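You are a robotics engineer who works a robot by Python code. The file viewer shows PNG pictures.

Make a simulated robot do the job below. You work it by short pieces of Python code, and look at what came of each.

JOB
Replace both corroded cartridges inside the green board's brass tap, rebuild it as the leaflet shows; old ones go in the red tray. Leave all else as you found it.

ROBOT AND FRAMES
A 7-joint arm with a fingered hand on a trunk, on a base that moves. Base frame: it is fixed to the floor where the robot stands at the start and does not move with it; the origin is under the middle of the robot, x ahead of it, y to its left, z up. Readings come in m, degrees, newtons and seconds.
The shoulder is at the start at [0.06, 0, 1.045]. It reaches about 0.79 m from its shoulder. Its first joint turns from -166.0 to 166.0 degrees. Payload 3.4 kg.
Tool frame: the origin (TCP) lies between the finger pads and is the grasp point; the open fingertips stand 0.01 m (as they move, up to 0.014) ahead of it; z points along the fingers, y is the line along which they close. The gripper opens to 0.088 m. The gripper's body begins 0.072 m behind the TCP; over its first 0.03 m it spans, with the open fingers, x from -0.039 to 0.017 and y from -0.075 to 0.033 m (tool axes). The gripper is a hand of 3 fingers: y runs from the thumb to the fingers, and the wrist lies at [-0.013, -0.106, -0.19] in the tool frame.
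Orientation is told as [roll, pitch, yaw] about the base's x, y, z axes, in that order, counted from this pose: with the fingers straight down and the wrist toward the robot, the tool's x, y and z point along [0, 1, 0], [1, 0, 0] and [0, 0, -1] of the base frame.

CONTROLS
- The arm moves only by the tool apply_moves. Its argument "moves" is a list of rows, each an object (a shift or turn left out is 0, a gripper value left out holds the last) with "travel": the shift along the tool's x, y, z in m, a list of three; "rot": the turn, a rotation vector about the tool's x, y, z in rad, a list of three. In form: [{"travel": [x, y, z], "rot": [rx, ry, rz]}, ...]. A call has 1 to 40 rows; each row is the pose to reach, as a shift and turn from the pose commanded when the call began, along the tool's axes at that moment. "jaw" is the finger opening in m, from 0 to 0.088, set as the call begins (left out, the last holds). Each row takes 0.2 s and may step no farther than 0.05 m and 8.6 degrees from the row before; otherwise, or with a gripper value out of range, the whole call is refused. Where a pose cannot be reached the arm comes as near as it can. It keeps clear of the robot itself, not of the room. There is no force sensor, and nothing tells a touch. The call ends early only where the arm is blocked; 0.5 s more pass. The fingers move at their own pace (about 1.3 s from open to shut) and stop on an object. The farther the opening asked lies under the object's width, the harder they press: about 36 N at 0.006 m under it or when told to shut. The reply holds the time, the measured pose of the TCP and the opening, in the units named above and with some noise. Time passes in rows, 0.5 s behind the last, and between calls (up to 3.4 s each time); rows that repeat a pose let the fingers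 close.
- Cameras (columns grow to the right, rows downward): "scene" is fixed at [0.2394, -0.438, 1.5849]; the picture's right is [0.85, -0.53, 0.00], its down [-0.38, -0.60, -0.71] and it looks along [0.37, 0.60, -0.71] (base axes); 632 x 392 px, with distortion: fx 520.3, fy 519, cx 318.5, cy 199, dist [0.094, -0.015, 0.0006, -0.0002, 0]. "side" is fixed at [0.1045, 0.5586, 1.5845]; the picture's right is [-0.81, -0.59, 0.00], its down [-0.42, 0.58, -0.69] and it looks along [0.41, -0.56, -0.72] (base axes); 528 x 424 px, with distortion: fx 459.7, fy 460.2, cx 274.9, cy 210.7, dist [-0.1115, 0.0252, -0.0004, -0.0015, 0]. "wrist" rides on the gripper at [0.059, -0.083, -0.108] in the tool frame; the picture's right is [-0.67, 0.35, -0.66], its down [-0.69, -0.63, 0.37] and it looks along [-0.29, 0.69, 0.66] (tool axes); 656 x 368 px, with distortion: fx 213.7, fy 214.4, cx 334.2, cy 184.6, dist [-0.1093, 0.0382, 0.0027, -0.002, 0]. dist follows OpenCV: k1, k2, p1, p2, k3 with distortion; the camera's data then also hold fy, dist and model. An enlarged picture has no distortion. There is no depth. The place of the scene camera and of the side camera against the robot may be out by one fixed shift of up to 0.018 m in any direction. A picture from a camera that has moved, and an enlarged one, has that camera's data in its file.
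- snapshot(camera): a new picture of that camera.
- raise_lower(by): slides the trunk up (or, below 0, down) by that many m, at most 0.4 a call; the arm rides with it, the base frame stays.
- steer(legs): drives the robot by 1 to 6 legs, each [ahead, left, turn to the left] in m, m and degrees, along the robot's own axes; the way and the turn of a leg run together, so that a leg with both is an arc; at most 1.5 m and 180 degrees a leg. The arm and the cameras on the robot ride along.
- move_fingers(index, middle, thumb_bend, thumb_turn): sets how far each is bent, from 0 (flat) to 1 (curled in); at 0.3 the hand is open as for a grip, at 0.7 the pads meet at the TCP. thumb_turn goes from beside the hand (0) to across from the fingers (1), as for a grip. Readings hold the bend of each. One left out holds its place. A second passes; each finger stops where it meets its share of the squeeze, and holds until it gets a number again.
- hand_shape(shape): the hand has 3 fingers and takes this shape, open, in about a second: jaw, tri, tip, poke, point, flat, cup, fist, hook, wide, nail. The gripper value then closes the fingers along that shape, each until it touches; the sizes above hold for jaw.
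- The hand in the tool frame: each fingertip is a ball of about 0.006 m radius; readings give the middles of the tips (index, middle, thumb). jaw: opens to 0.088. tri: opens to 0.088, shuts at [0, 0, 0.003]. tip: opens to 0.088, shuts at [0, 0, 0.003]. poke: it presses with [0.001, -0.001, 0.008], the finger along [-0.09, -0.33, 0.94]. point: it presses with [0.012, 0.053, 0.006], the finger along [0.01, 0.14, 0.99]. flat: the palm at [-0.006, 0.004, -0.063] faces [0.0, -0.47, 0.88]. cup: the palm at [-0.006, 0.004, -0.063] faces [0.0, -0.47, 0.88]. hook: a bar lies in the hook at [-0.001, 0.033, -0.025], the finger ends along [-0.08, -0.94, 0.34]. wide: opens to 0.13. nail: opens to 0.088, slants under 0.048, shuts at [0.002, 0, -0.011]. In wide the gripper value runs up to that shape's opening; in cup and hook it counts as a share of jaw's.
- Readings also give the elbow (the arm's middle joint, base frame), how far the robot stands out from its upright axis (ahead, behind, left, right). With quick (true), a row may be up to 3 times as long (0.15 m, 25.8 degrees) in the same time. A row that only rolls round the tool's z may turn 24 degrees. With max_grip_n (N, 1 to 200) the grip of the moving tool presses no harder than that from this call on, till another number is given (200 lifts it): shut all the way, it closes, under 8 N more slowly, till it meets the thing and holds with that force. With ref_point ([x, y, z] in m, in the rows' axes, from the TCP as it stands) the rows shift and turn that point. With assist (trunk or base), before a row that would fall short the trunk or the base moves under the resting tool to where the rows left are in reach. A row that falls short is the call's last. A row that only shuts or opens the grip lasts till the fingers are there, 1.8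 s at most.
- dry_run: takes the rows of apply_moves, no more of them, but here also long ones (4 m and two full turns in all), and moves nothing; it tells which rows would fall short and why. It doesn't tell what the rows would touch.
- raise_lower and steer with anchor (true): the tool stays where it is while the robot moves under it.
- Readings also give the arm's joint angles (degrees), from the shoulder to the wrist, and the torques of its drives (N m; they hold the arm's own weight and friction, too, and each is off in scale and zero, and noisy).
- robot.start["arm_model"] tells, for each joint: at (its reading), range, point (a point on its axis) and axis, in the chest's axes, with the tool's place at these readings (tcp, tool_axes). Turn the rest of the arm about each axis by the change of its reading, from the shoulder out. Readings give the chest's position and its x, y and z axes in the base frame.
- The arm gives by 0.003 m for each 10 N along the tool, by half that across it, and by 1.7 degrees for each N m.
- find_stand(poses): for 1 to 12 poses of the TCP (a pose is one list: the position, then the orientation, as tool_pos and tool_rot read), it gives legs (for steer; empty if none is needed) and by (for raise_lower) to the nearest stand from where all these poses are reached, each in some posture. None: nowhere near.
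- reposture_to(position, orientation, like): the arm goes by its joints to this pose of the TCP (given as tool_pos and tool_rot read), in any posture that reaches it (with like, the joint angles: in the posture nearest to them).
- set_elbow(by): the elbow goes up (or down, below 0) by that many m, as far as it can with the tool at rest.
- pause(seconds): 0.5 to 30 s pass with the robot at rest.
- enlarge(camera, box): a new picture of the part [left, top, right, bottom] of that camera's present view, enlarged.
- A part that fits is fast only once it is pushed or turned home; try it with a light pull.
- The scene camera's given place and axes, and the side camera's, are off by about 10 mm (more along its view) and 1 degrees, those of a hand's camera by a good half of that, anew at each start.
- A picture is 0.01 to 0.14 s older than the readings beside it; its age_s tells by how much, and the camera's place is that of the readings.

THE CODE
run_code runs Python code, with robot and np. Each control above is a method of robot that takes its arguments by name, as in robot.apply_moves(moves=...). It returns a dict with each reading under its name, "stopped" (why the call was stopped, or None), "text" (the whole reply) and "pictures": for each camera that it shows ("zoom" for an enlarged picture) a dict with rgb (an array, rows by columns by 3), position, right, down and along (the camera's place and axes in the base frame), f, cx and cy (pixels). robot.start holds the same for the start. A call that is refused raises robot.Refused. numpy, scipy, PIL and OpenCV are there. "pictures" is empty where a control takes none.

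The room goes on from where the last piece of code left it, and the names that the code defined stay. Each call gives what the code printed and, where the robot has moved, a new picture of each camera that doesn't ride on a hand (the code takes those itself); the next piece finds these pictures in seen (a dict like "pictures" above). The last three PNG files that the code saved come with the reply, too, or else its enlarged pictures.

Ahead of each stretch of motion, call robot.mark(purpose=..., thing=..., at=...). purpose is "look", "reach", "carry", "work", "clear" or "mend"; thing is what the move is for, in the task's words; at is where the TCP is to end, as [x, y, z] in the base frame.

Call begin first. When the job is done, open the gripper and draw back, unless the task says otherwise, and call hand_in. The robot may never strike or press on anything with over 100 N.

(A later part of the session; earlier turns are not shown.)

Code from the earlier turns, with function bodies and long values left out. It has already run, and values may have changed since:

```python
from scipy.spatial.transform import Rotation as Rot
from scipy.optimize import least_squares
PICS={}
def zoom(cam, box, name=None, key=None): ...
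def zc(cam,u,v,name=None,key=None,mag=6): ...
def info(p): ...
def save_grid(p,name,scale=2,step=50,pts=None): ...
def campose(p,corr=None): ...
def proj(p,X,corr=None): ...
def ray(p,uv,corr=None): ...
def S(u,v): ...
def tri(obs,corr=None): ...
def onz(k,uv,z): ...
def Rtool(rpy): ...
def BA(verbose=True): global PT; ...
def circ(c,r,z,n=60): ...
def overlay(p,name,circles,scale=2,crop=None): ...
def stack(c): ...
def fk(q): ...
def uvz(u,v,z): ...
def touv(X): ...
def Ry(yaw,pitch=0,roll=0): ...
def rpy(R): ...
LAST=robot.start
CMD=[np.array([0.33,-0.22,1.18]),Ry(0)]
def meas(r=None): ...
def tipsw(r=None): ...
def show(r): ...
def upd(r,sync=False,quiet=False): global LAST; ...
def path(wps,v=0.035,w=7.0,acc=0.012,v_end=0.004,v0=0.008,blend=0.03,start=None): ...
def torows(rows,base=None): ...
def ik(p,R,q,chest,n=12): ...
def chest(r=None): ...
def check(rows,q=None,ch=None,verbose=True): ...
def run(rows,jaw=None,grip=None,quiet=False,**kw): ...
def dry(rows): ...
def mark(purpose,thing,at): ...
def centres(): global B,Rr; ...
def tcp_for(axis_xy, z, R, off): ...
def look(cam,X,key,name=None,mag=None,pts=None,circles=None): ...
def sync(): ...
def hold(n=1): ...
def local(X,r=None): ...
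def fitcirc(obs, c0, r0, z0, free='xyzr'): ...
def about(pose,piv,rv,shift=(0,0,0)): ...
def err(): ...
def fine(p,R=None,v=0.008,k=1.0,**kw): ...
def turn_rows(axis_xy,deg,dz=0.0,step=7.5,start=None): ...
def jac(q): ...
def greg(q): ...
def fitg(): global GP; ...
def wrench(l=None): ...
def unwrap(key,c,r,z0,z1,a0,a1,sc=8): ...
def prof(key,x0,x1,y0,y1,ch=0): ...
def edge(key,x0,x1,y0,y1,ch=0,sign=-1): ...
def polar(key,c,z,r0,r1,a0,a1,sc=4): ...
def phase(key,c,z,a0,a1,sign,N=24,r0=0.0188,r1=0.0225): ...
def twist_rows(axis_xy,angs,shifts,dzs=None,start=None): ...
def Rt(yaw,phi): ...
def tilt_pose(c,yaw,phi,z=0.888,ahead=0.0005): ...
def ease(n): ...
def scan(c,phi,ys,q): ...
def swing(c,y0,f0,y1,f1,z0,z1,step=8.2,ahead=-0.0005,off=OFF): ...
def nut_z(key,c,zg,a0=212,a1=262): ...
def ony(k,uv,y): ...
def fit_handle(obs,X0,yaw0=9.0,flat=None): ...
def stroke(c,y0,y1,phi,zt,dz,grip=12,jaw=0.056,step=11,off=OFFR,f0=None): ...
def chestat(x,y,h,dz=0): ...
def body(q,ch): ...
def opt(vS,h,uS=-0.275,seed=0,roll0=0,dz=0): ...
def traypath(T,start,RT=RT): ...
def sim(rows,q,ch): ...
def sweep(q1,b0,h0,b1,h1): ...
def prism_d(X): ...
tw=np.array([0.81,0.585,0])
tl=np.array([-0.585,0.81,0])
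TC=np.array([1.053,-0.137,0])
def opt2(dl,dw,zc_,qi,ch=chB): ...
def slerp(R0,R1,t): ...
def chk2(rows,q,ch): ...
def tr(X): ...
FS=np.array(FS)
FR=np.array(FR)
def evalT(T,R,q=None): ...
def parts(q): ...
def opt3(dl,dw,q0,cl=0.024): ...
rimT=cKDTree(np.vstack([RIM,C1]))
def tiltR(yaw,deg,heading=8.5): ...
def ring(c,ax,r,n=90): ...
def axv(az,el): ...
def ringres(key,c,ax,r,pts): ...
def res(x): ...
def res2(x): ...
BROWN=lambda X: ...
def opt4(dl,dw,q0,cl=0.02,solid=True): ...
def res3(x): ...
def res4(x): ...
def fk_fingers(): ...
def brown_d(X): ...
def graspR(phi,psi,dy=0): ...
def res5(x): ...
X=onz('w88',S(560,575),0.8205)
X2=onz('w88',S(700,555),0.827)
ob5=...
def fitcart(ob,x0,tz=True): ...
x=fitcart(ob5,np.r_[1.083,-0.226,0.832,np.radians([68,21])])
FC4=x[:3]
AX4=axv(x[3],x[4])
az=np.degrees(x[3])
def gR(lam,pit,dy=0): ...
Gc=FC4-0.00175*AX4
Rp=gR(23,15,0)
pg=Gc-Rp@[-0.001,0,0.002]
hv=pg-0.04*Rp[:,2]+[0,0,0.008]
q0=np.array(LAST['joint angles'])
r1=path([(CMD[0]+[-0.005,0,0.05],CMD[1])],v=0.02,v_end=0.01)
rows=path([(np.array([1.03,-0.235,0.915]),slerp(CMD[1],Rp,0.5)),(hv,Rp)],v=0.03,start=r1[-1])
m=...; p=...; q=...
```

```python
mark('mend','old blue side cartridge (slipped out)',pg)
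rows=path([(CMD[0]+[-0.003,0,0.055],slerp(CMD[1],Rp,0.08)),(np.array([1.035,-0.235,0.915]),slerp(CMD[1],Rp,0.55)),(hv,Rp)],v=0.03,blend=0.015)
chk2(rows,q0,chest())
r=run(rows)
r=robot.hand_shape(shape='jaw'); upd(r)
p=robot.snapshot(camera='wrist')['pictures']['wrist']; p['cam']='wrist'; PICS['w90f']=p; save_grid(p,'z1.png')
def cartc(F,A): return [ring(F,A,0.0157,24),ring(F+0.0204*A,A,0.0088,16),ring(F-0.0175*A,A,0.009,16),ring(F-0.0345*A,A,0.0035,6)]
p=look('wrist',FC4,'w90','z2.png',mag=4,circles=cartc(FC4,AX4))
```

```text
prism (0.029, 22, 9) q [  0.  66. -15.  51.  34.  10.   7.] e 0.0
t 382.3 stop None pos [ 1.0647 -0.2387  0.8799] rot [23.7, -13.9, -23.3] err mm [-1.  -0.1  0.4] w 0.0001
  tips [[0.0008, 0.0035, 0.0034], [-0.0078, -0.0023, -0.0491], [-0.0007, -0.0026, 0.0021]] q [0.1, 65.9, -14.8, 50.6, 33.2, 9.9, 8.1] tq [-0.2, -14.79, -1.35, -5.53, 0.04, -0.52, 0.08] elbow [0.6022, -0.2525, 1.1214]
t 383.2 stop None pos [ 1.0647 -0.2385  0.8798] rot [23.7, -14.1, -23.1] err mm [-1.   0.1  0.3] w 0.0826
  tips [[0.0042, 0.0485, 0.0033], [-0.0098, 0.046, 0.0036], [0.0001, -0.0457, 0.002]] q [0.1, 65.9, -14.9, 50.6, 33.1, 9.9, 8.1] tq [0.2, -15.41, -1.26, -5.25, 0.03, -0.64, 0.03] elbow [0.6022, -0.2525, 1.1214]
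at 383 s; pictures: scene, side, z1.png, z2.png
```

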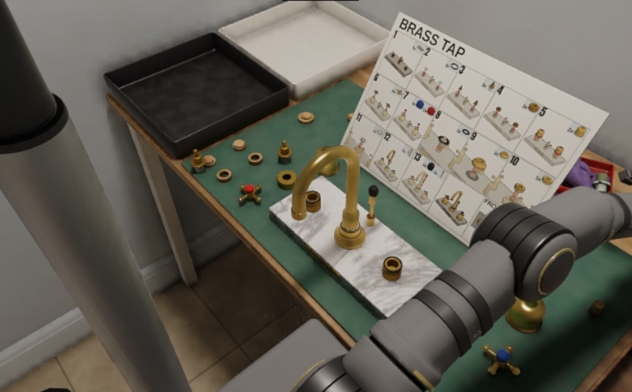

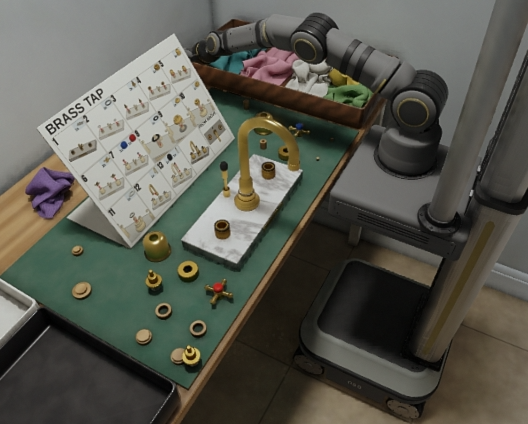

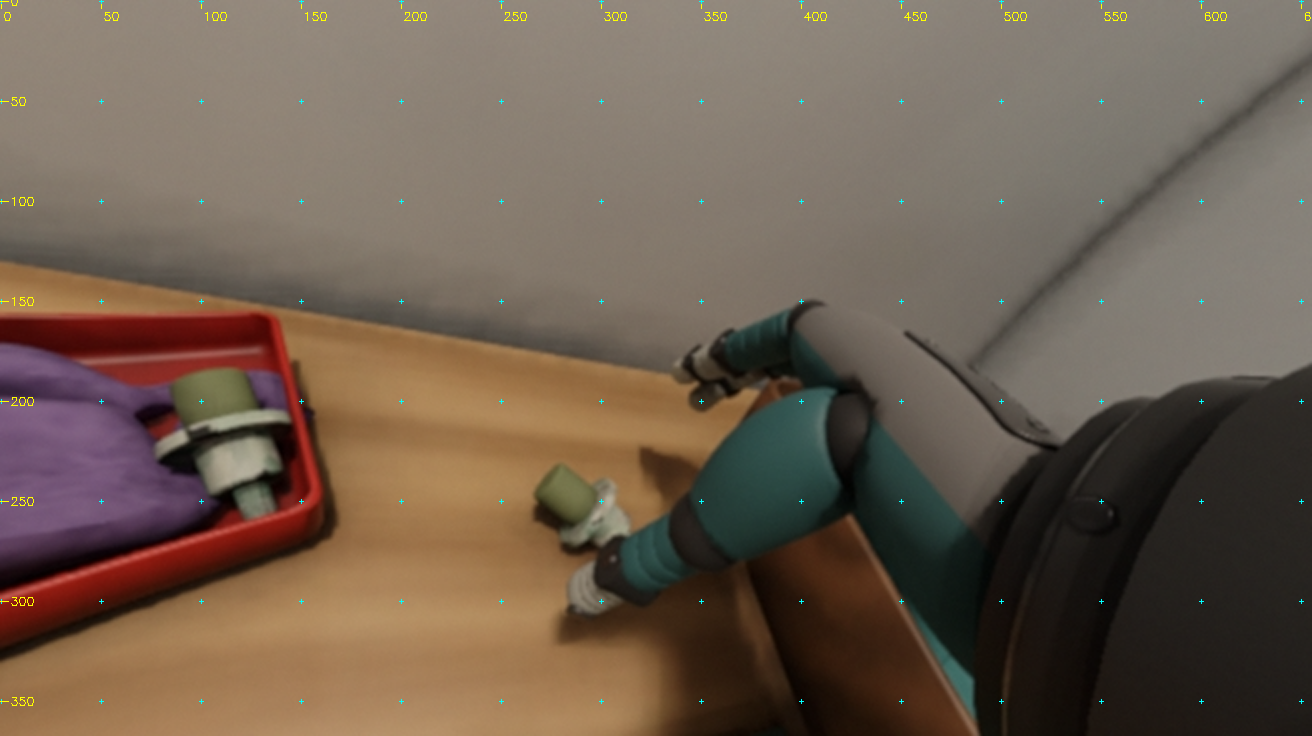

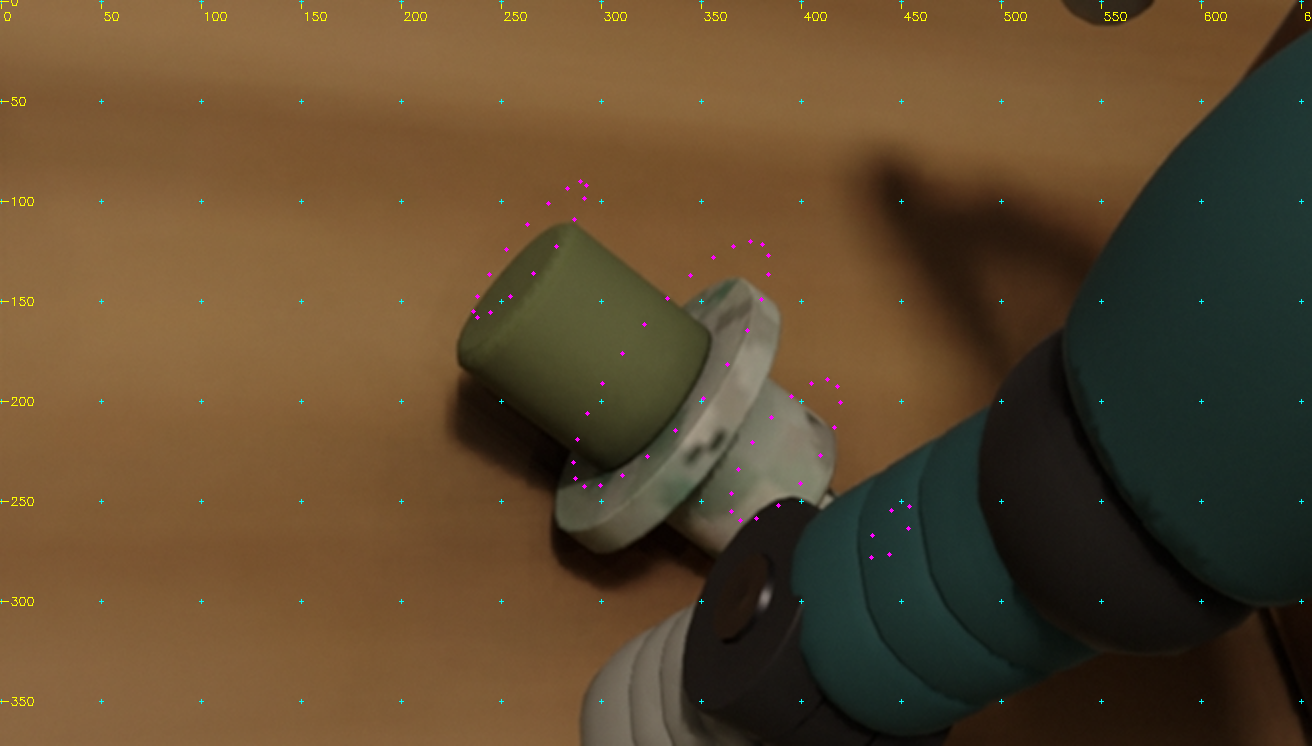

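```python
ob6=[('w89',-0.0045,0.0157,ob5[0][3]),('w89',0,0.0157,ob5[1][3]),('w89',-0.0185,0.009,ob5[2][3]),
 ('w90',0,0.0157,[(740,279),(752,310),(742,360),(715,415),(670,475),(620,515),(580,530),(558,515),(560,480),(700,300)]),
 ('w90',-0.0045,0.0157,[(778,310),(772,365),(745,420),(700,482),(650,530),(605,553)]),
 ('w90',0.0198,0.0086,[(570,224),(535,240),(490,283),(462,330),(462,362),(505,337),(555,280),(577,240)])]
x=fitcart(ob6,np.r_[FC4,np.radians([72,21])],tz=False)
x2=fitcart([o for o in ob6 if o[0]=='w90'],x,tz=True)
```

```text
[ 1.0776 -0.2254  0.8341] [76.1 19.2] [-17.1 -10.   -5.2  -4.2  -6.3 -12.8 -19.7  -9.3  -3.1  -9.9   1.5   5.6   8.7  -7.1 -16.3  -2.3   4.8   7.3   7.    3.3   8.8  15.6  12.2 -17.  -11.   -5.
  -5.5  -6.8  -5.   14.8   0.9  -1.8   6.3   8.    3.9   1.2   7.4  10.3   0.   -0. ] [ 0.456  -0.3312  0.8341]
[ 1.0776 -0.2251  0.8316] [73.3 22.3] [ 0.2 -1.9  2.9  6.2  7.7  4.   0.2 -2.5 -1.7 -7.6 -0.7 -5.  -6.  -6.2 -5.4 -0.9  1.5  3.1  6.8  5.   1.6  0.9  3.   4.9 -0.8  4.5] [ 0.4561 -0.3309  0.8316]
at 383 s; pictures: none, as the robot has not moved
```

```python
FC4=np.array([1.0776,-0.2251,0.8318]); AX4=axv(np.radians(73.5),np.radians(22)); az=73.5
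Gc=FC4-0.00225*AX4; Rp=gR(22.5,15,0); pg=Gc-Rp@[-0.001,0,0.0025]
r=run(path([(pg-0.022*Rp[:,2],Rp),(pg-0.008*Rp[:,2]-err(),Rp)],v=0.008,v0=0.003,v_end=0.002),jaw=0.04)
T_=tipsw(); print(wrench(),'flange in tool',local(Gc),'tips z',T_[:,2])
p=look('wrist',Gc,'w91','z2.png',mag=4,circles=cartc(FC4,AX4),pts=T_)
```

```text
t 385.1 stop None pos [ 1.0751 -0.2278  0.8385] rot [23.1, -13.8, -22.5] err mm [ 0.6  1.5 -1.9] w 0.0403
  tips [[0.0043, 0.0261, 0.003], [-0.0091, 0.0266, 0.0035], [0.0005, -0.0266, 0.0012]] q [-0.7, 75.5, -17.8, 40.7, 33.3, 10.8, 11.6] tq [-0.12, -15.27, -1.3, -5.58, -0.05, -0.58, 0.06] elbow [0.6106, -0.249, 1.0788]
[ 2.23  0.28  0.74  0.05  0.38 -0.06] flange in tool [-0.0017 -0.0003  0.0076] tips z [0.8437 0.8383 0.8313]
at 385 s; pictures: scene, side, z2.png
```

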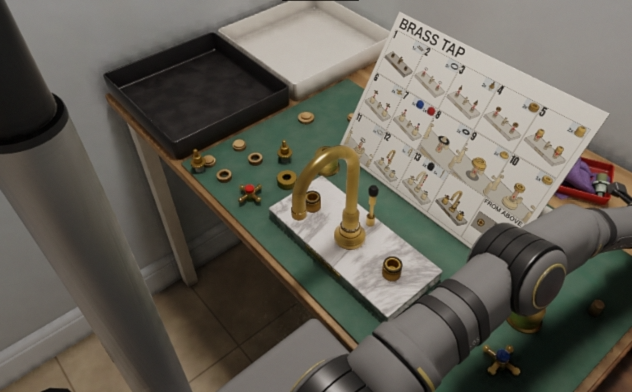

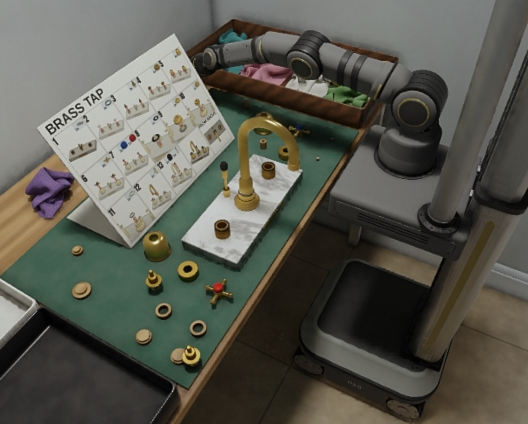

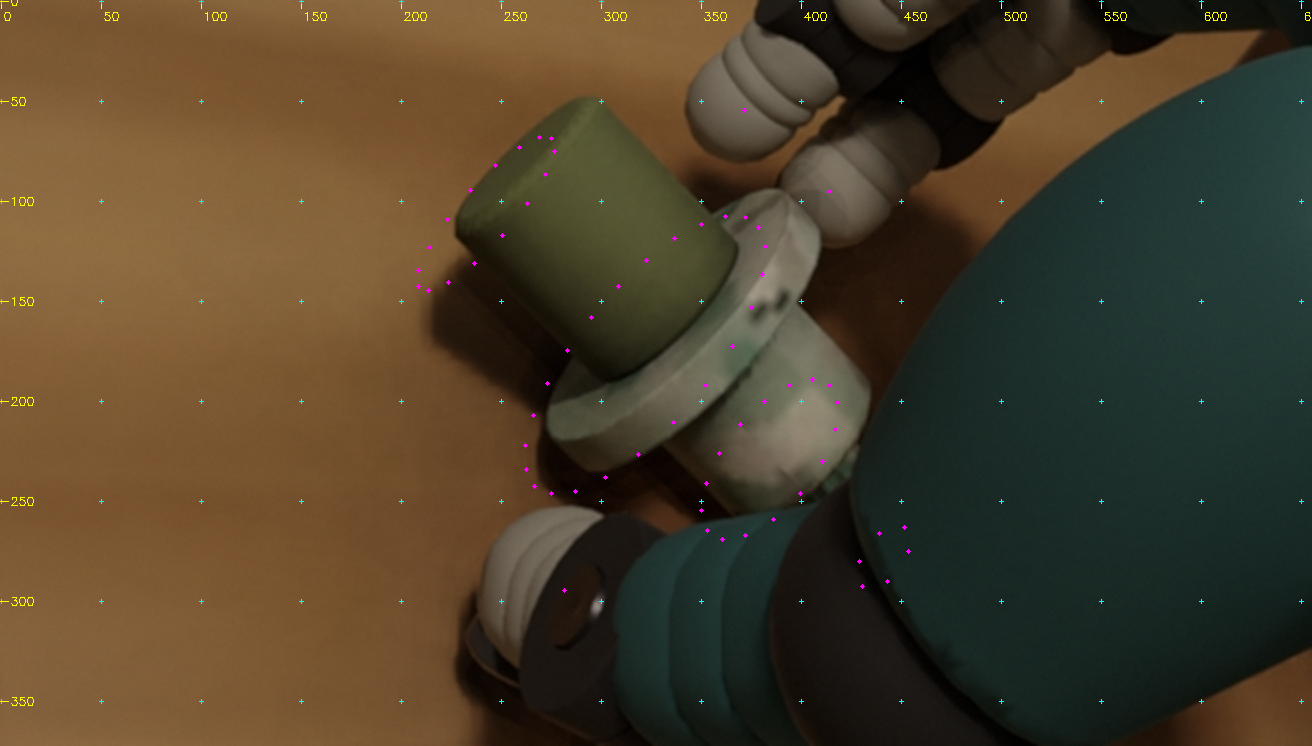

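```python
p=look('wrist',Gc,'w92','z2.png',mag=4)
print(np.abs(PICS['w92']['rgb'].astype(float)-PICS['w91']['rgb']).mean())
ob7=[('w91',0,0.0157,[(778,189),(786,215),(768,268),(725,330),(665,390),(605,428),(562,440),(548,420),(555,385),(735,200)]),
 ('w91',-0.0045,0.0157,[(820,235),(808,285),(768,345),(710,405),(650,450),(598,472)]),
 ('w91',0.0198,0.0086,[(588,97),(550,112),(500,155),(465,200),(457,232),(505,205),(560,152),(592,112)]),
 ('w91',-0.0185,0.009,[(870,395),(858,432),(825,475),(785,508)])]
x=fitcart(ob7,np.r_[FC4,np.radians([72,21])],tz=False); print('tool',local(x[:3]-0.00225*axv(x[3],x[4])),meas()[1].T@axv(x[3],x[4]))
x2=fitcart(ob7,x,tz=True); print('tool',local(x2[:3]-0.00225*axv(x2[3],x2[4])))
print('tips pred',proj(PICS['w91'],tipsw())*2+1)
```

```text
3.3454957605876325
[ 1.0799 -0.2263  0.8352] [66.2 20.9] [-1.1 -4.9  0.2  3.   3.6  0.1 -1.3 -2.5  1.  -0.5 -3.  -3.1 -4.  -5.6 -6.2 -2.8 -1.1  4.   5.5  2.5  1.   3.2  3.6  5.3  2.6  4.9  4.8  4.9  0.  -0. ] [ 0.4582 -0.3325  0.8352]
tool [-0.0009  0.0028  0.0049] [0.9931 0.105  0.0518]
[ 1.0803 -0.2266  0.8347] [66.3 21. ] [-0.4 -4.5  0.3  3.   3.7  0.3 -0.8 -2.2  1.1 -0.2 -2.2 -2.7 -3.7 -5.3 -5.9 -2.2 -0.2  4.9  6.4  3.4  0.7  2.2  2.6  4.6  3.6  5.9  5.7  5.8  8.5 -0.1] [ 0.4586 -0.3327  0.8347]
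tool [-0.0012  0.0031  0.0054]
tips pred [[744.6979 110.8217]
 [829.0782 191.8184]
 [564.9905 590.7461]]
at 385 s; pictures: z2.png
```

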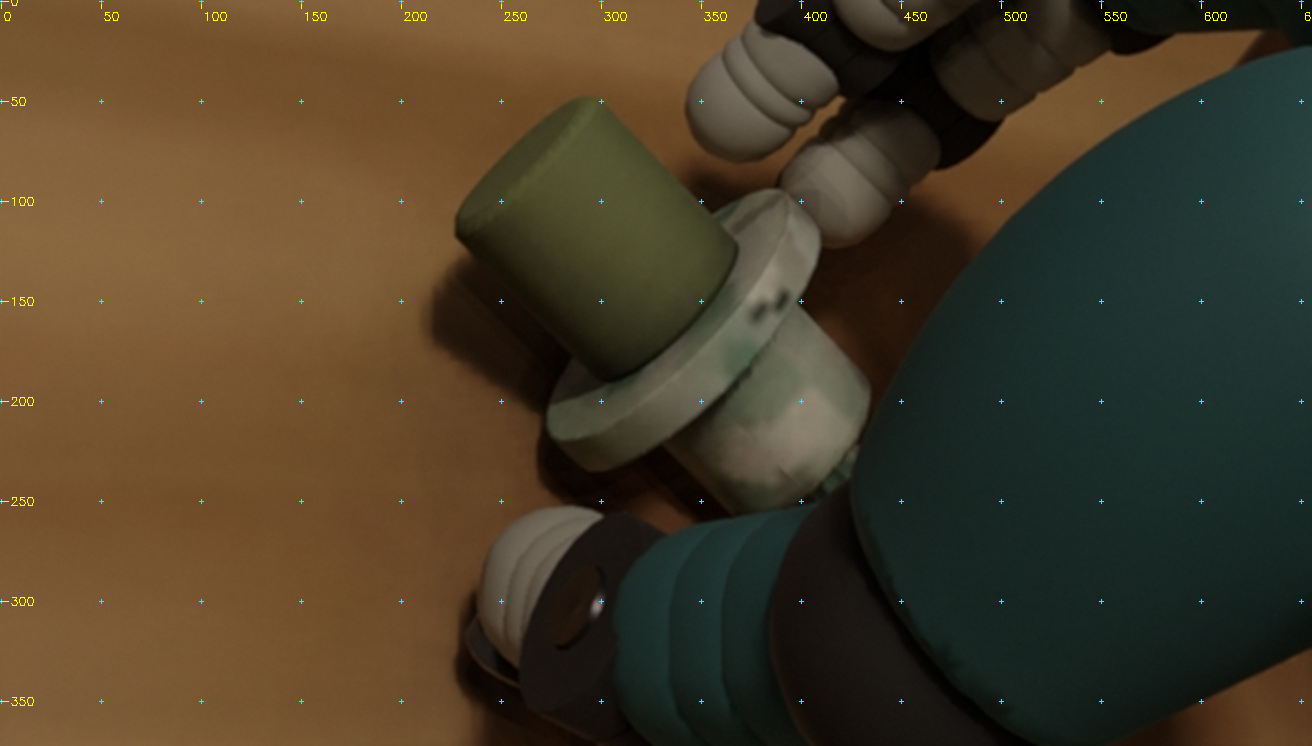

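```python
r=run(path([(CMD[0]+CMD[1]@[-0.0002,0.003,0.0042],CMD[1])],v=0.003,v0=0.002,v_end=0.0015)); print(wrench())
p=look('wrist',Gc,'w93a','z1.png',mag=4)
r=run(hold(4),jaw=0.0,grip=6); print(wrench())
p=look('wrist',Gc,'w93','z2.png',mag=4)
```

```text
t 385.9 stop None pos [ 1.0782 -0.2301  0.838 ] rot [23.1, -13.8, -22.5] err mm [-0.4 -0.7  0.7] w 0.0403
  tips [[0.0043, 0.0261, 0.003], [-0.0091, 0.0266, 0.0035], [-0.0004, -0.0269, 0.002]] q [-0.7, 77.9, -19.7, 36.8, 33.3, 12.5, 13.6] tq [0.64, -15.12, -1.43, -5.47, 0.04, -0.55, 0.08] elbow [0.6127, -0.2481, 1.068]
[ 2.96 -1.19  0.34  0.36  0.4   0.28]
t 387.8 stop None pos [ 1.0781 -0.2302  0.8377] rot [23.1, -13.8, -22.5] err mm [-0.5 -0.8  0.4] w 0.0185
  tips [[0.0051, 0.013, 0.0027], [-0.01, 0.0112, 0.0047], [0.0004, -0.0206, 0.002]] q [-0.7, 77.9, -19.7, 36.8, 33.3, 12.5, 13.6] tq [0.21, -15.4, -1.43, -5.26, 0.03, -0.64, 0.06] elbow [0.6127, -0.2481, 1.068]
[-0.04 -0.21  0.74  0.16 -0.    0.08]
at 388 s; pictures: scene, side, z1.png, z2.png
```

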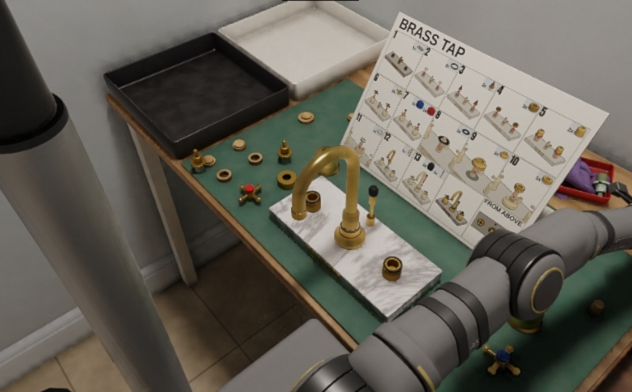

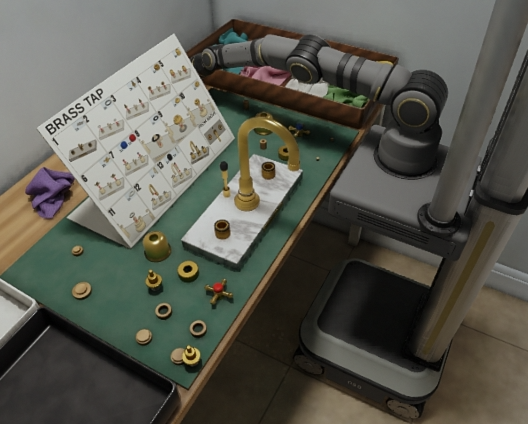

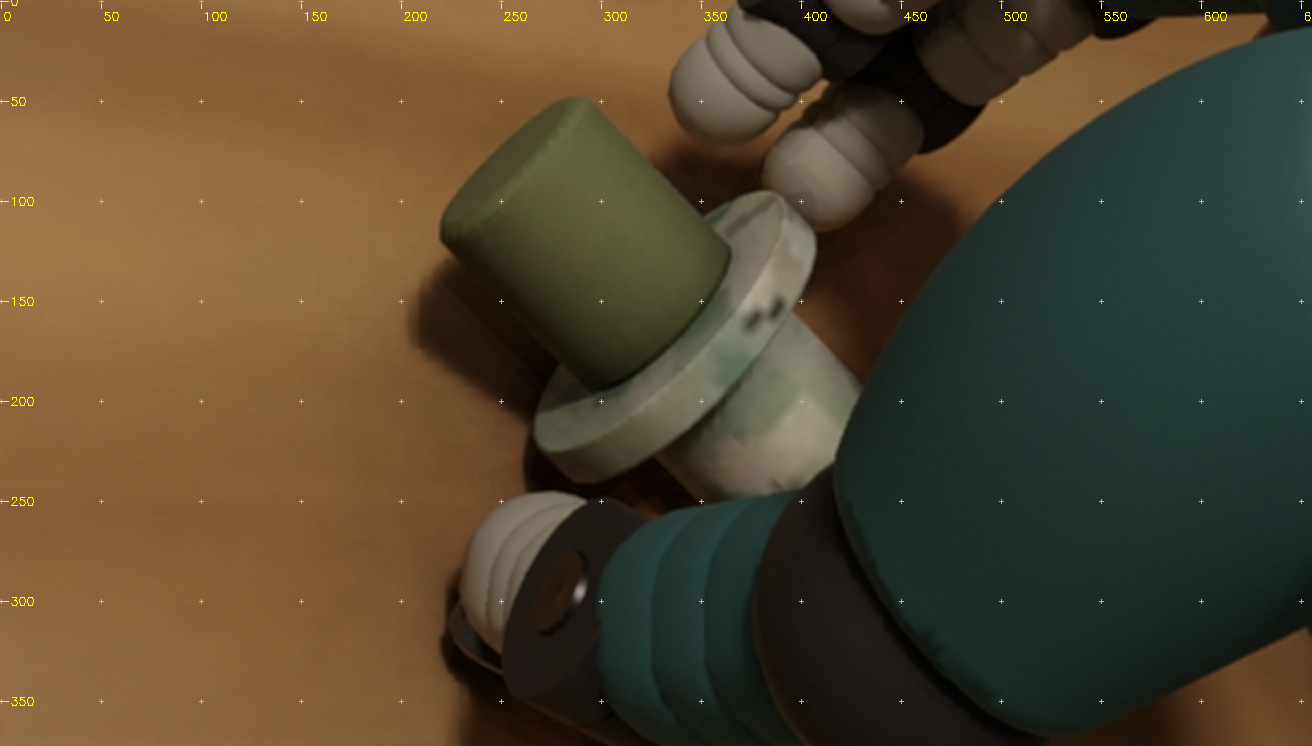

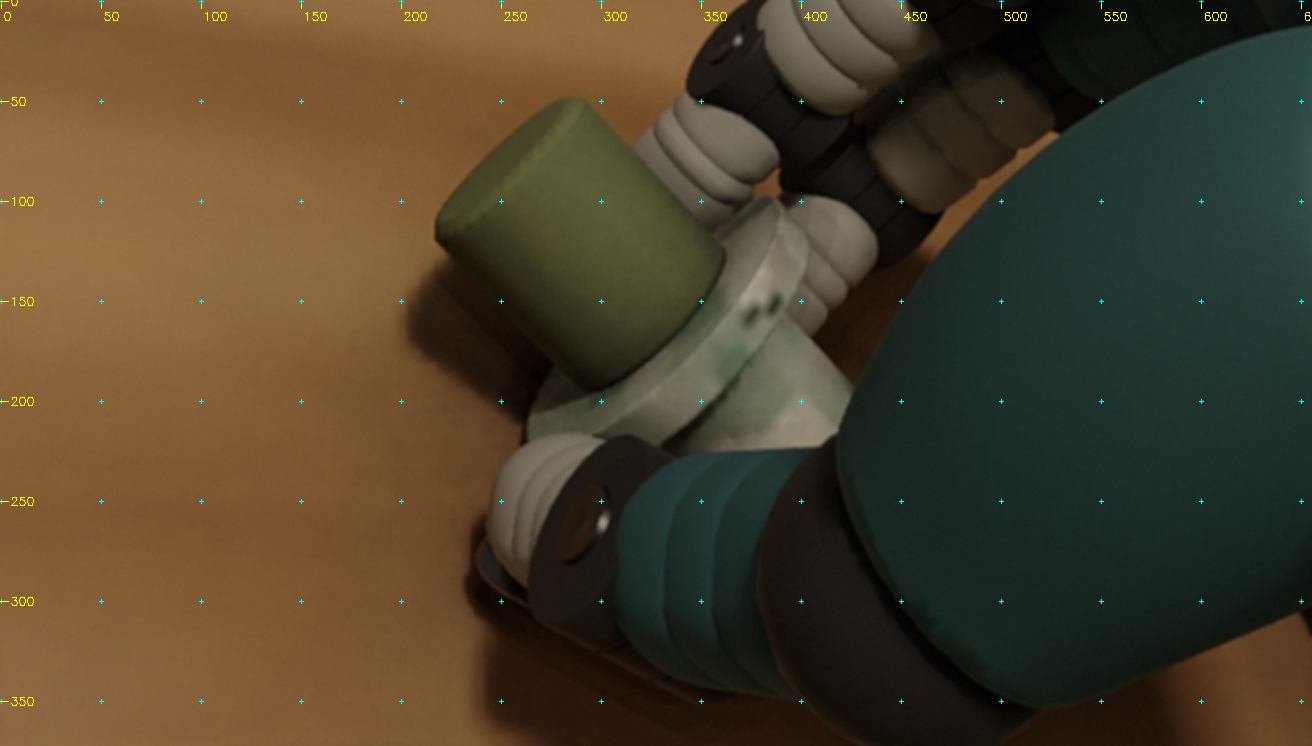

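```python
r=run(path([(CMD[0]+[-0.001,0,0.012],CMD[1])],v=0.004,v0=0.002,v_end=0.003)); print(wrench())
p=look('wrist',Gc+[0,0,0.012],'w94','z2.png',mag=4)
cm=np.array([-0.002,0,0.003]); stemt=np.array([-0.034,-0.003,0.001]); qg=np.array(LAST['joint angles']); ch=chest()
for dl,dw in ((0.045,0.06),(0.055,0.05),(0.035,0.068)):
    for qi in ([2,85,-10,24,50,25,10],[9,85,20,24,45,28,14]): o=opt4(dl,dw,np.array(qi,float))
```

```text
t 389.1 stop None pos [ 1.078  -0.2273  0.8499] rot [23.1, -13.8, -22.5] err mm [0.4 2.1 0.6] w 0.0184
  tips [[0.0046, 0.0117, 0.0032], [-0.0099, 0.0097, 0.0029], [-0.0003, -0.0207, 0.0026]] q [-1.0, 75.4, -19.4, 39.3, 33.1, 12.6, 13.1] tq [0.21, -16.36, -1.2, -5.2, 0.04, -0.72, 0.01] elbow [0.6128, -0.2452, 1.0799]
[-5.17  0.14  2.2   0.18 -0.6   0.23]
0.045 9.1 [ -1.  90. -19.  21. 111.  33.  -4.] tcp [0.0392 0.0492 0.8896] c [0.0412 0.051  0.8873] stem [0.0465 0.0388 0.8579] [ 81.  16. -19.] leaf 0.018 7 rim 0.006 10 0.859
0.045 9.1 [ -1.  90. -19.  21. 111.  33.  -4.] tcp [0.0392 0.0492 0.8896] c [0.0412 0.051  0.8873] stem [0.0465 0.0388 0.8579] [ 81.  16. -19.] leaf 0.018 7 rim 0.006 10 0.859
0.055 5.8 [ -0.  90. -19.  21. 111.  37.  -4.] tcp [0.0503 0.0433 0.8897] c [0.0525 0.0449 0.8874] stem [0.0575 0.0326 0.858 ] [ 82.  16. -15.] leaf 0.019 7 rim 0.004 10 0.857
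0.055 5.8 [ -0.  90. -19.  21. 111.  37.  -4.] tcp [0.0503 0.0433 0.8897] c [0.0525 0.0449 0.8874] stem [0.0575 0.0326 0.858 ] [ 82.  16. -15.] leaf 0.019 7 rim 0.004 10 0.857
0.035 86.3 [  2.  89. -11.  20.  92.  24. -12.] tcp [0.0033 0.0401 0.8781] c [0.0045 0.0416 0.875 ] stem [0.0007 0.0267 0.8468] [ 66.   3. -23.] leaf 0.016 9 rim 0.0 23 0.859
0.035 12.8 [ -1.  89. -19.  21. 110.  28.  -5.] tcp [0.0296 0.0557 0.9017] c [0.0314 0.0576 0.8992] stem [0.0358 0.0457 0.8696] [ 79.  13. -23.] leaf 0.018 7 rim 0.016 23 0.874
at 389 s; pictures: scene, side, z2.png
```

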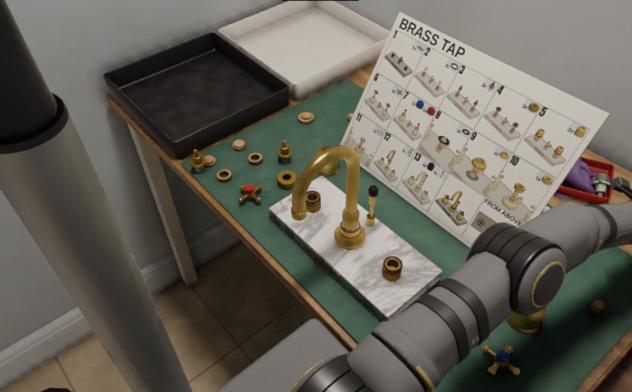

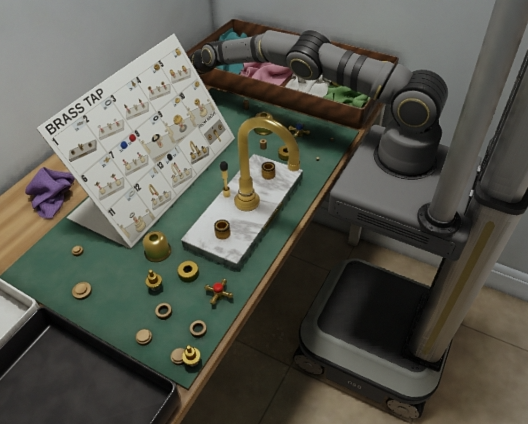

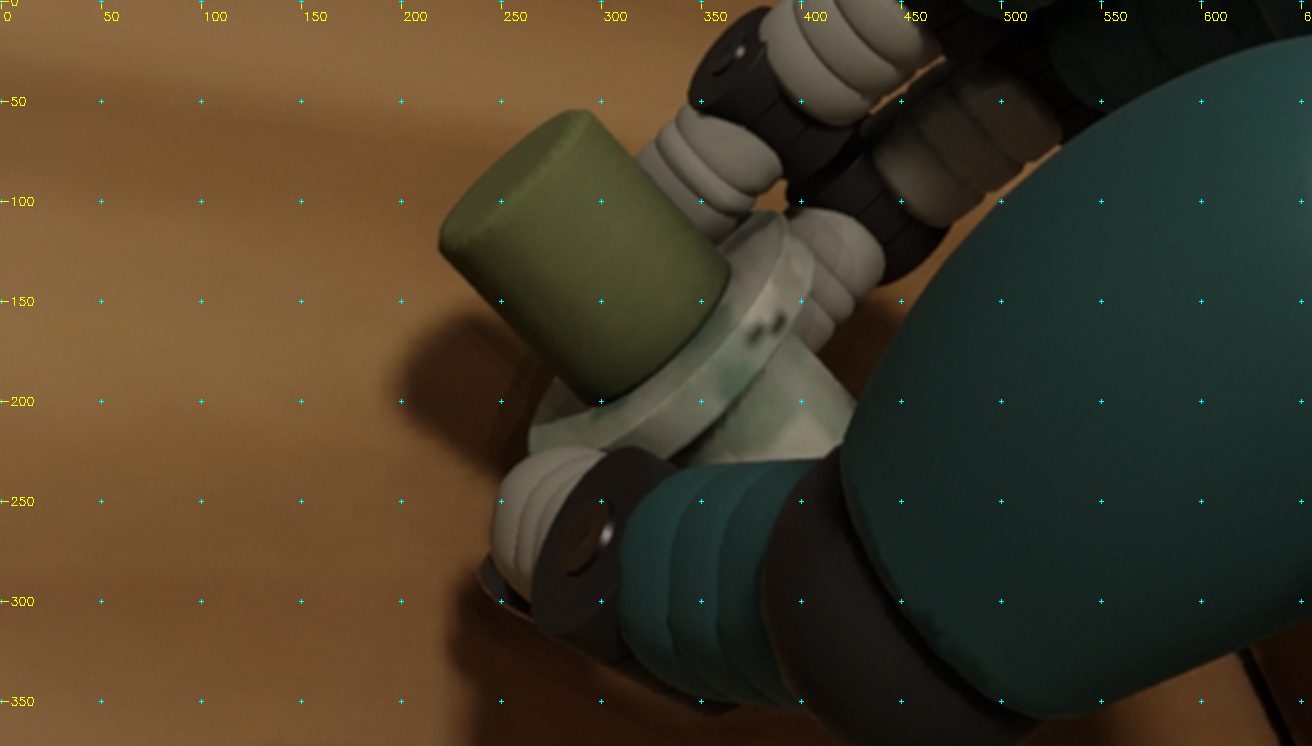

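```python
RT3=Rtool([78,17,-17]); T3=TC+0.046*tl+0.044*tw+[0,0,0.888]
q0=np.array(LAST['joint angles'])
rows=path([(uvz(0.458,-0.30,0.895),slerp(CMD[1],RT3,0.45)),(uvz(0.462,-0.245,0.918),slerp(CMD[1],RT3,0.95)),(T3+[0.001,-0.004,0.024],RT3),(T3,RT3)],v=0.025,w=6,blend=0.02,v_end=0.003)
print(sim(rows,q0,chest())[::2]); chk2(rows,q0,chest()); t=dry(rows)
mm=min((rimT.query(np.vstack([p+FS@R.T,p+R@cm,p+R@stemt]))[0]-np.r_[FR,0.016,0.004]-0.002).min() for p,R in rows); print('rim',mm)
if 'every row' in t and mm>0:
    mark('carry','old blue side cartridge',T3)
    r=run(rows); print(wrench())
    p=look('scene',[1.06,-0.085,0.87],'sc95','z1.png',mag=6)
    p=look('wrist',[1.05,-0.07,0.865],'w95','z3.png',mag=3)
```

```text
[[  2.  74. -14.  40.  34.  13.  10.   0.]
 [  7.  73.  -3.  38.  38.  17.   5.   0.]
 [ 11.  74.   4.  35.  43.  23.   4.   0.]
 [ 13.  77.  10.  32.  47.  27.   4.   0.]
 [ 14.  81.  16.  27.  52.  31.   5.   0.]
 [ 13.  84.  21.  25.  56.  32.   6.   0.]
 [ 10.  85.  25.  27.  59.  27.   2.   0.]
 [  9.  89.  24.  23.  59.  28.   2.   0.]]
prism (0.019, 14, 7) q [ 9. 89. 24. 23. 59. 28.  2.] e 0.0001
dry: every row is in reach
fingertips at the last pose, as now bent (base frame): [[1.075, -0.073, 0.889], [1.068, -0.074, 0.875], [1.043, -0.064, 0.894]]
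rim 0.0028573112983468433
t 392.9 stop None pos [ 1.0606 -0.0724  0.8879] rot [77.8, 16.8, -17.0] err mm [-1.1  1.6 -0.1] w 0.0174
  tips [[0.0045, 0.012, 0.0031], [-0.0104, 0.0098, 0.0041], [-0.0011, -0.0209, 0.0024]] q [8.2, 89.0, 24.3, 21.9, 57.9, 27.6, 3.1] tq [0.57, -16.4, 1.65, -5.2, 0.4, -0.03, 0.02] elbow [0.6123, -0.2607, 1.0185]
[-1.39 -0.17  2.27  0.02  0.4  -0.22]
at 393 s; pictures: scene, side, z1.png, z3.png
```

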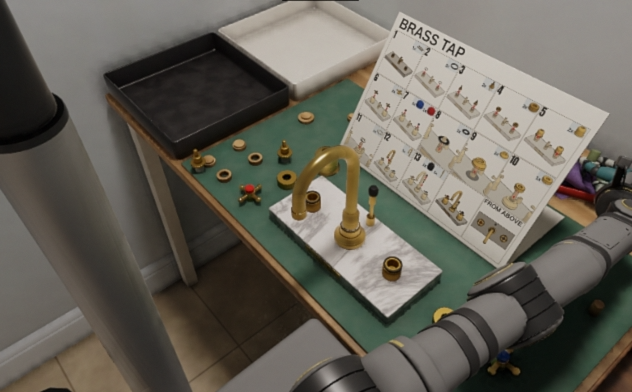

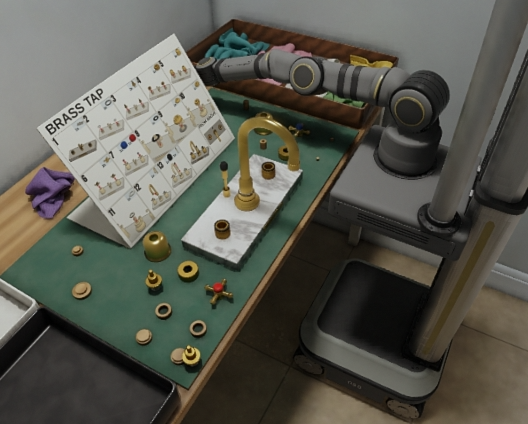

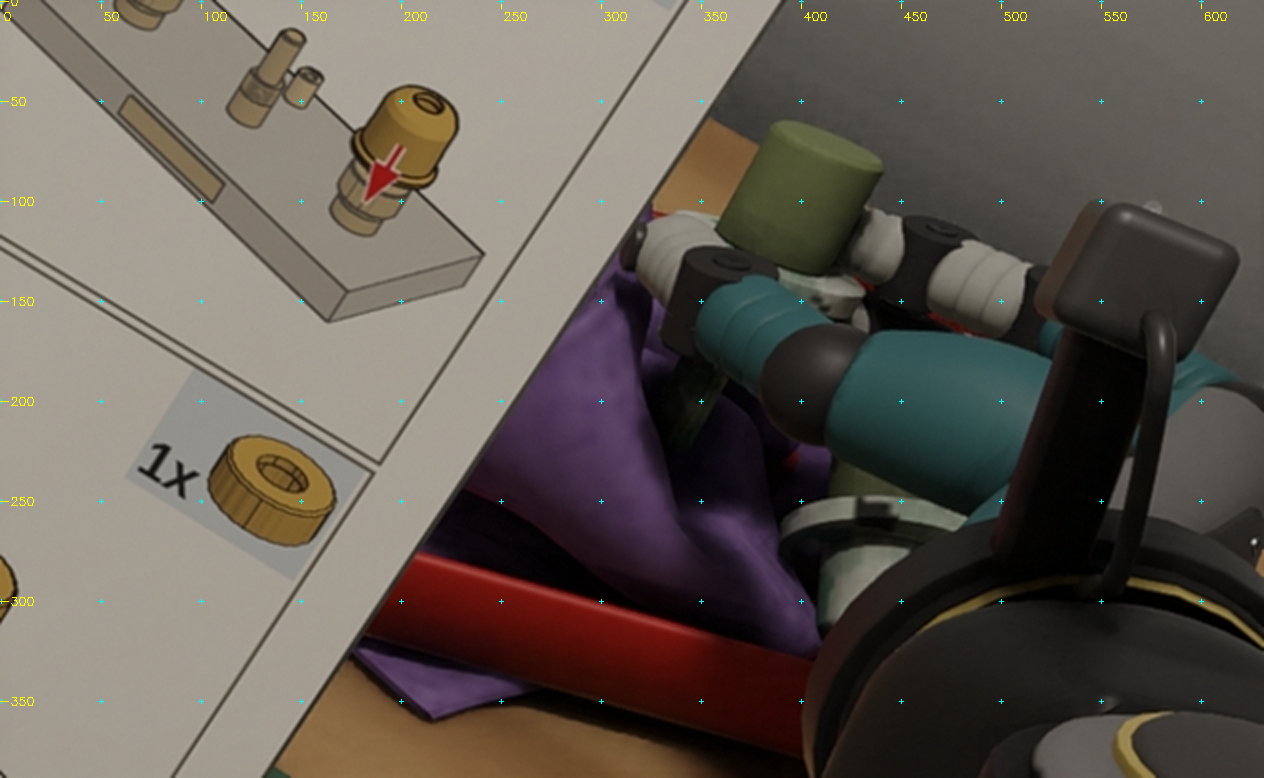

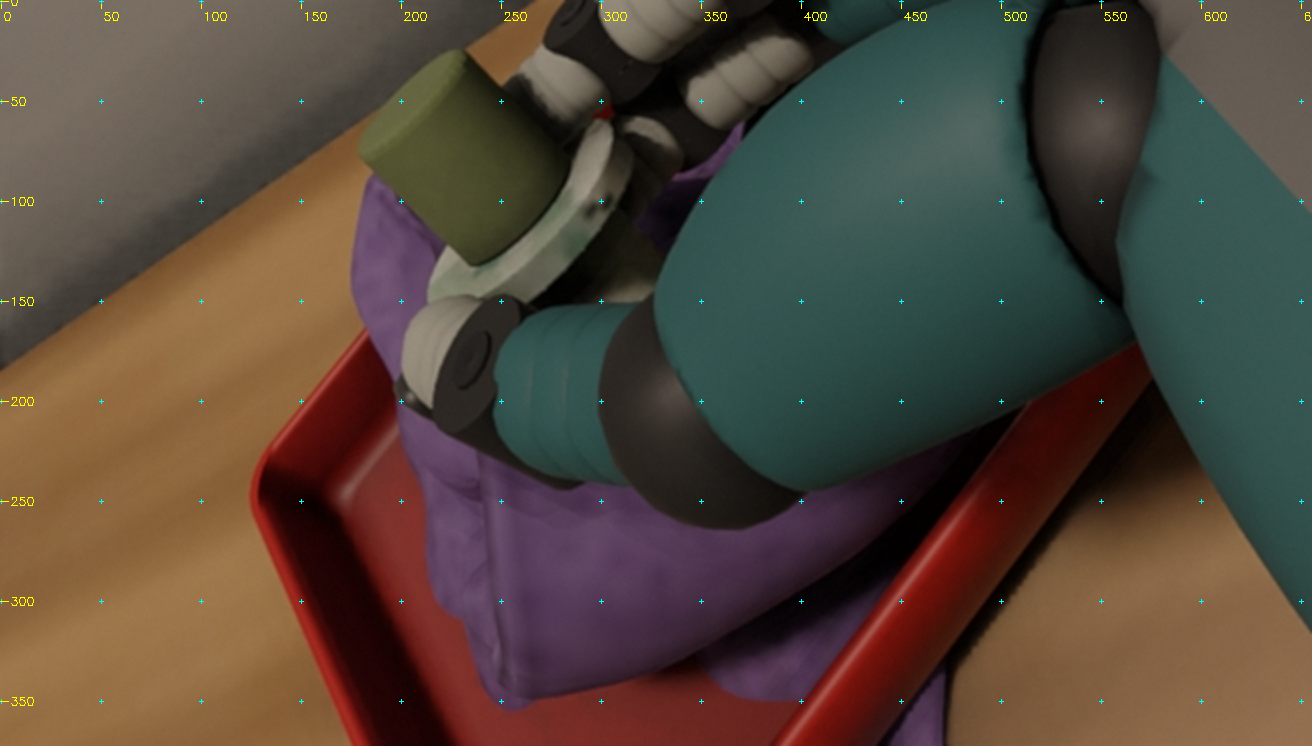

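```python
mark('clear','old blue side cartridge',uvz(0.44,-0.28,0.96))
r=run(hold(2),jaw=0.045)
p=look('scene',[1.06,-0.085,0.86],'sc96','z1.png',mag=6)
p=look('wrist',[1.06,-0.07,0.855],'w96','z3.png',mag=3)
```

```text
t 394.8 stop None pos [ 1.0605 -0.0727  0.8878] rot [77.8, 16.9, -17.1] err mm [-1.2  1.3 -0.2] w 0.0452
  tips [[0.0049, 0.0287, 0.0038], [-0.0097, 0.0291, 0.0035], [-0.0004, -0.0297, 0.0024]] q [8.3, 88.9, 24.4, 22.1, 58.0, 27.5, 3.0] tq [0.17, -15.48, 1.41, -5.34, 0.26, -0.02, -0.01] elbow [0.6123, -0.2607, 1.0185]
at 395 s; pictures: scene, side, z1.png, z3.png
```

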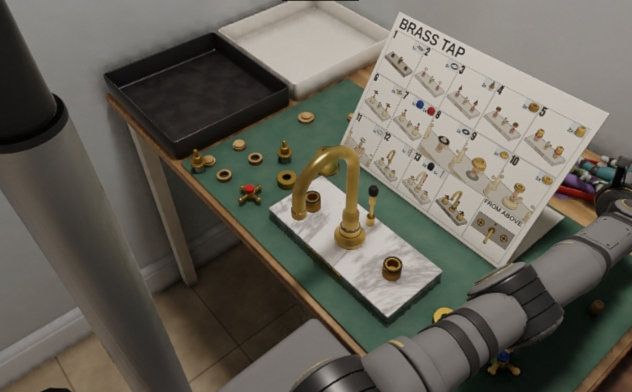

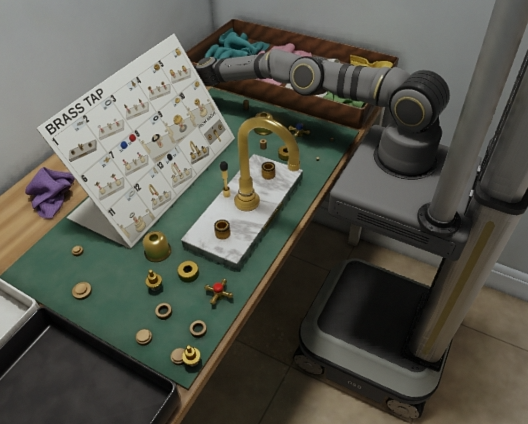

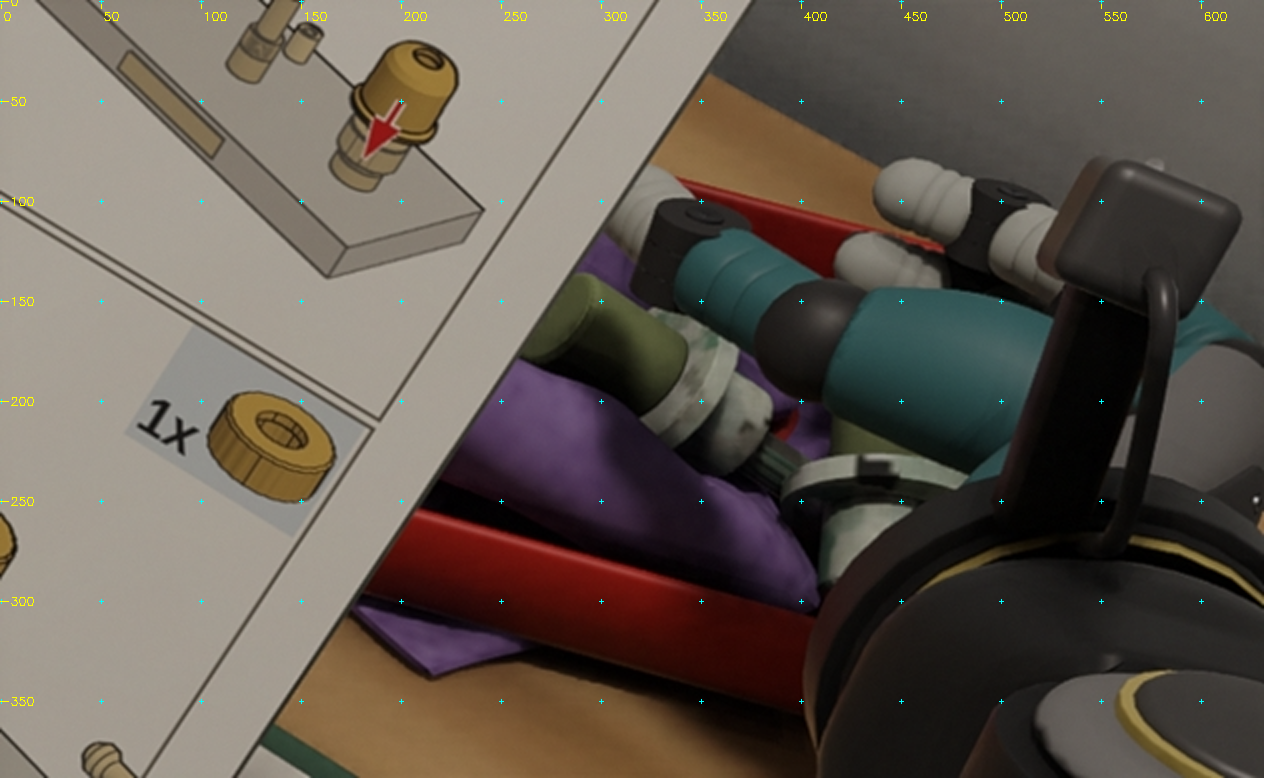

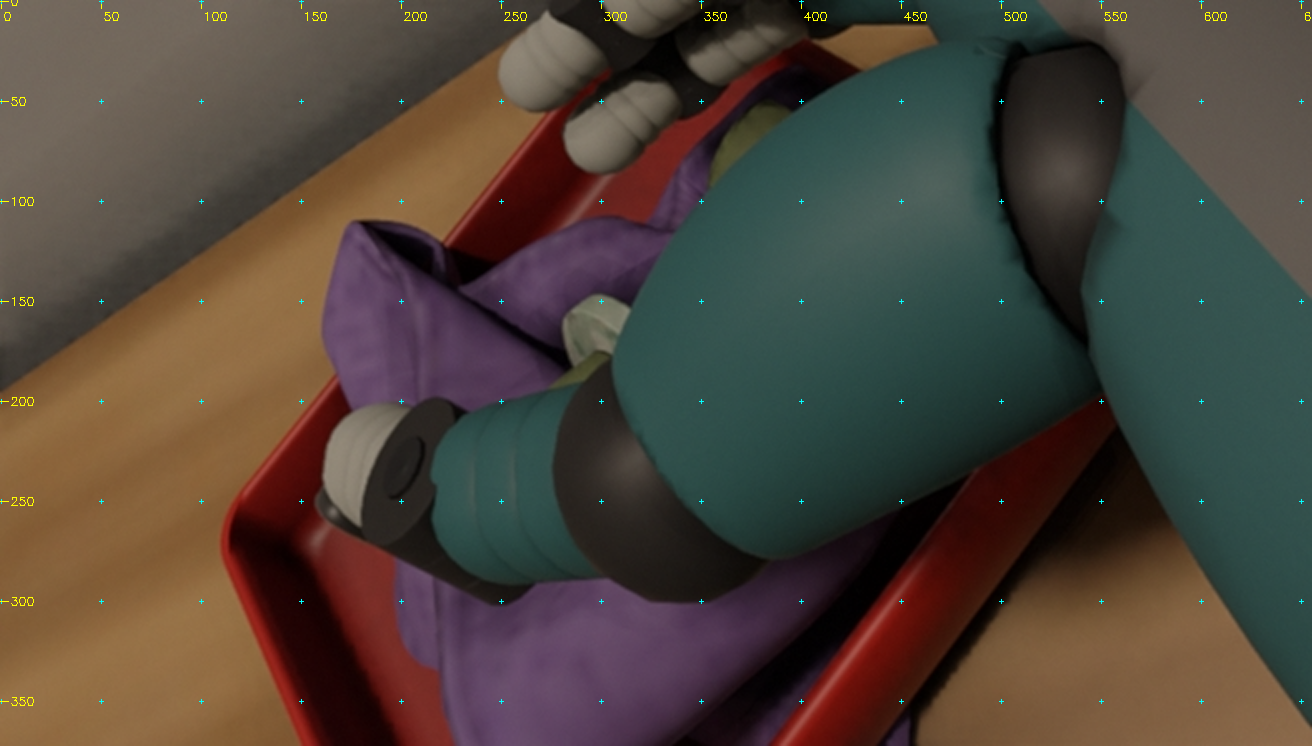

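```python
q0=np.array(LAST['joint angles'])
rows=path([(CMD[0]+[0.004,-0.012,0.045],RT3)],v=0.02,v0=0.005,v_end=0.008); chk2(rows,q0,chest())
r=run(rows)
p=look('scene',[1.06,-0.085,0.86],'sc97','z1.png',mag=6)
p=look('wrist',[1.05,-0.07,0.855],'w97','z3.png',mag=3)
```

```text
prism (0.022, 0, 7) q [11. 81. 23. 29. 57. 28.  6.] e 0.0001
t 396.2 stop None pos [ 1.0667 -0.085   0.9334] rot [77.8, 16.9, -17.1] err mm [1.  1.  0.4] w 0.0452
  tips [[0.0048, 0.0283, 0.0038], [-0.0097, 0.0291, 0.0035], [-0.0004, -0.0297, 0.0024]] q [10.0, 81.8, 22.2, 26.8, 56.3, 28.7, 7.9] tq [0.43, -16.04, 1.33, -5.5, 0.23, 0.03, 0.02] elbow [0.6181, -0.2724, 1.0486]
at 396 s; pictures: scene, side, z1.png, z3.png
```

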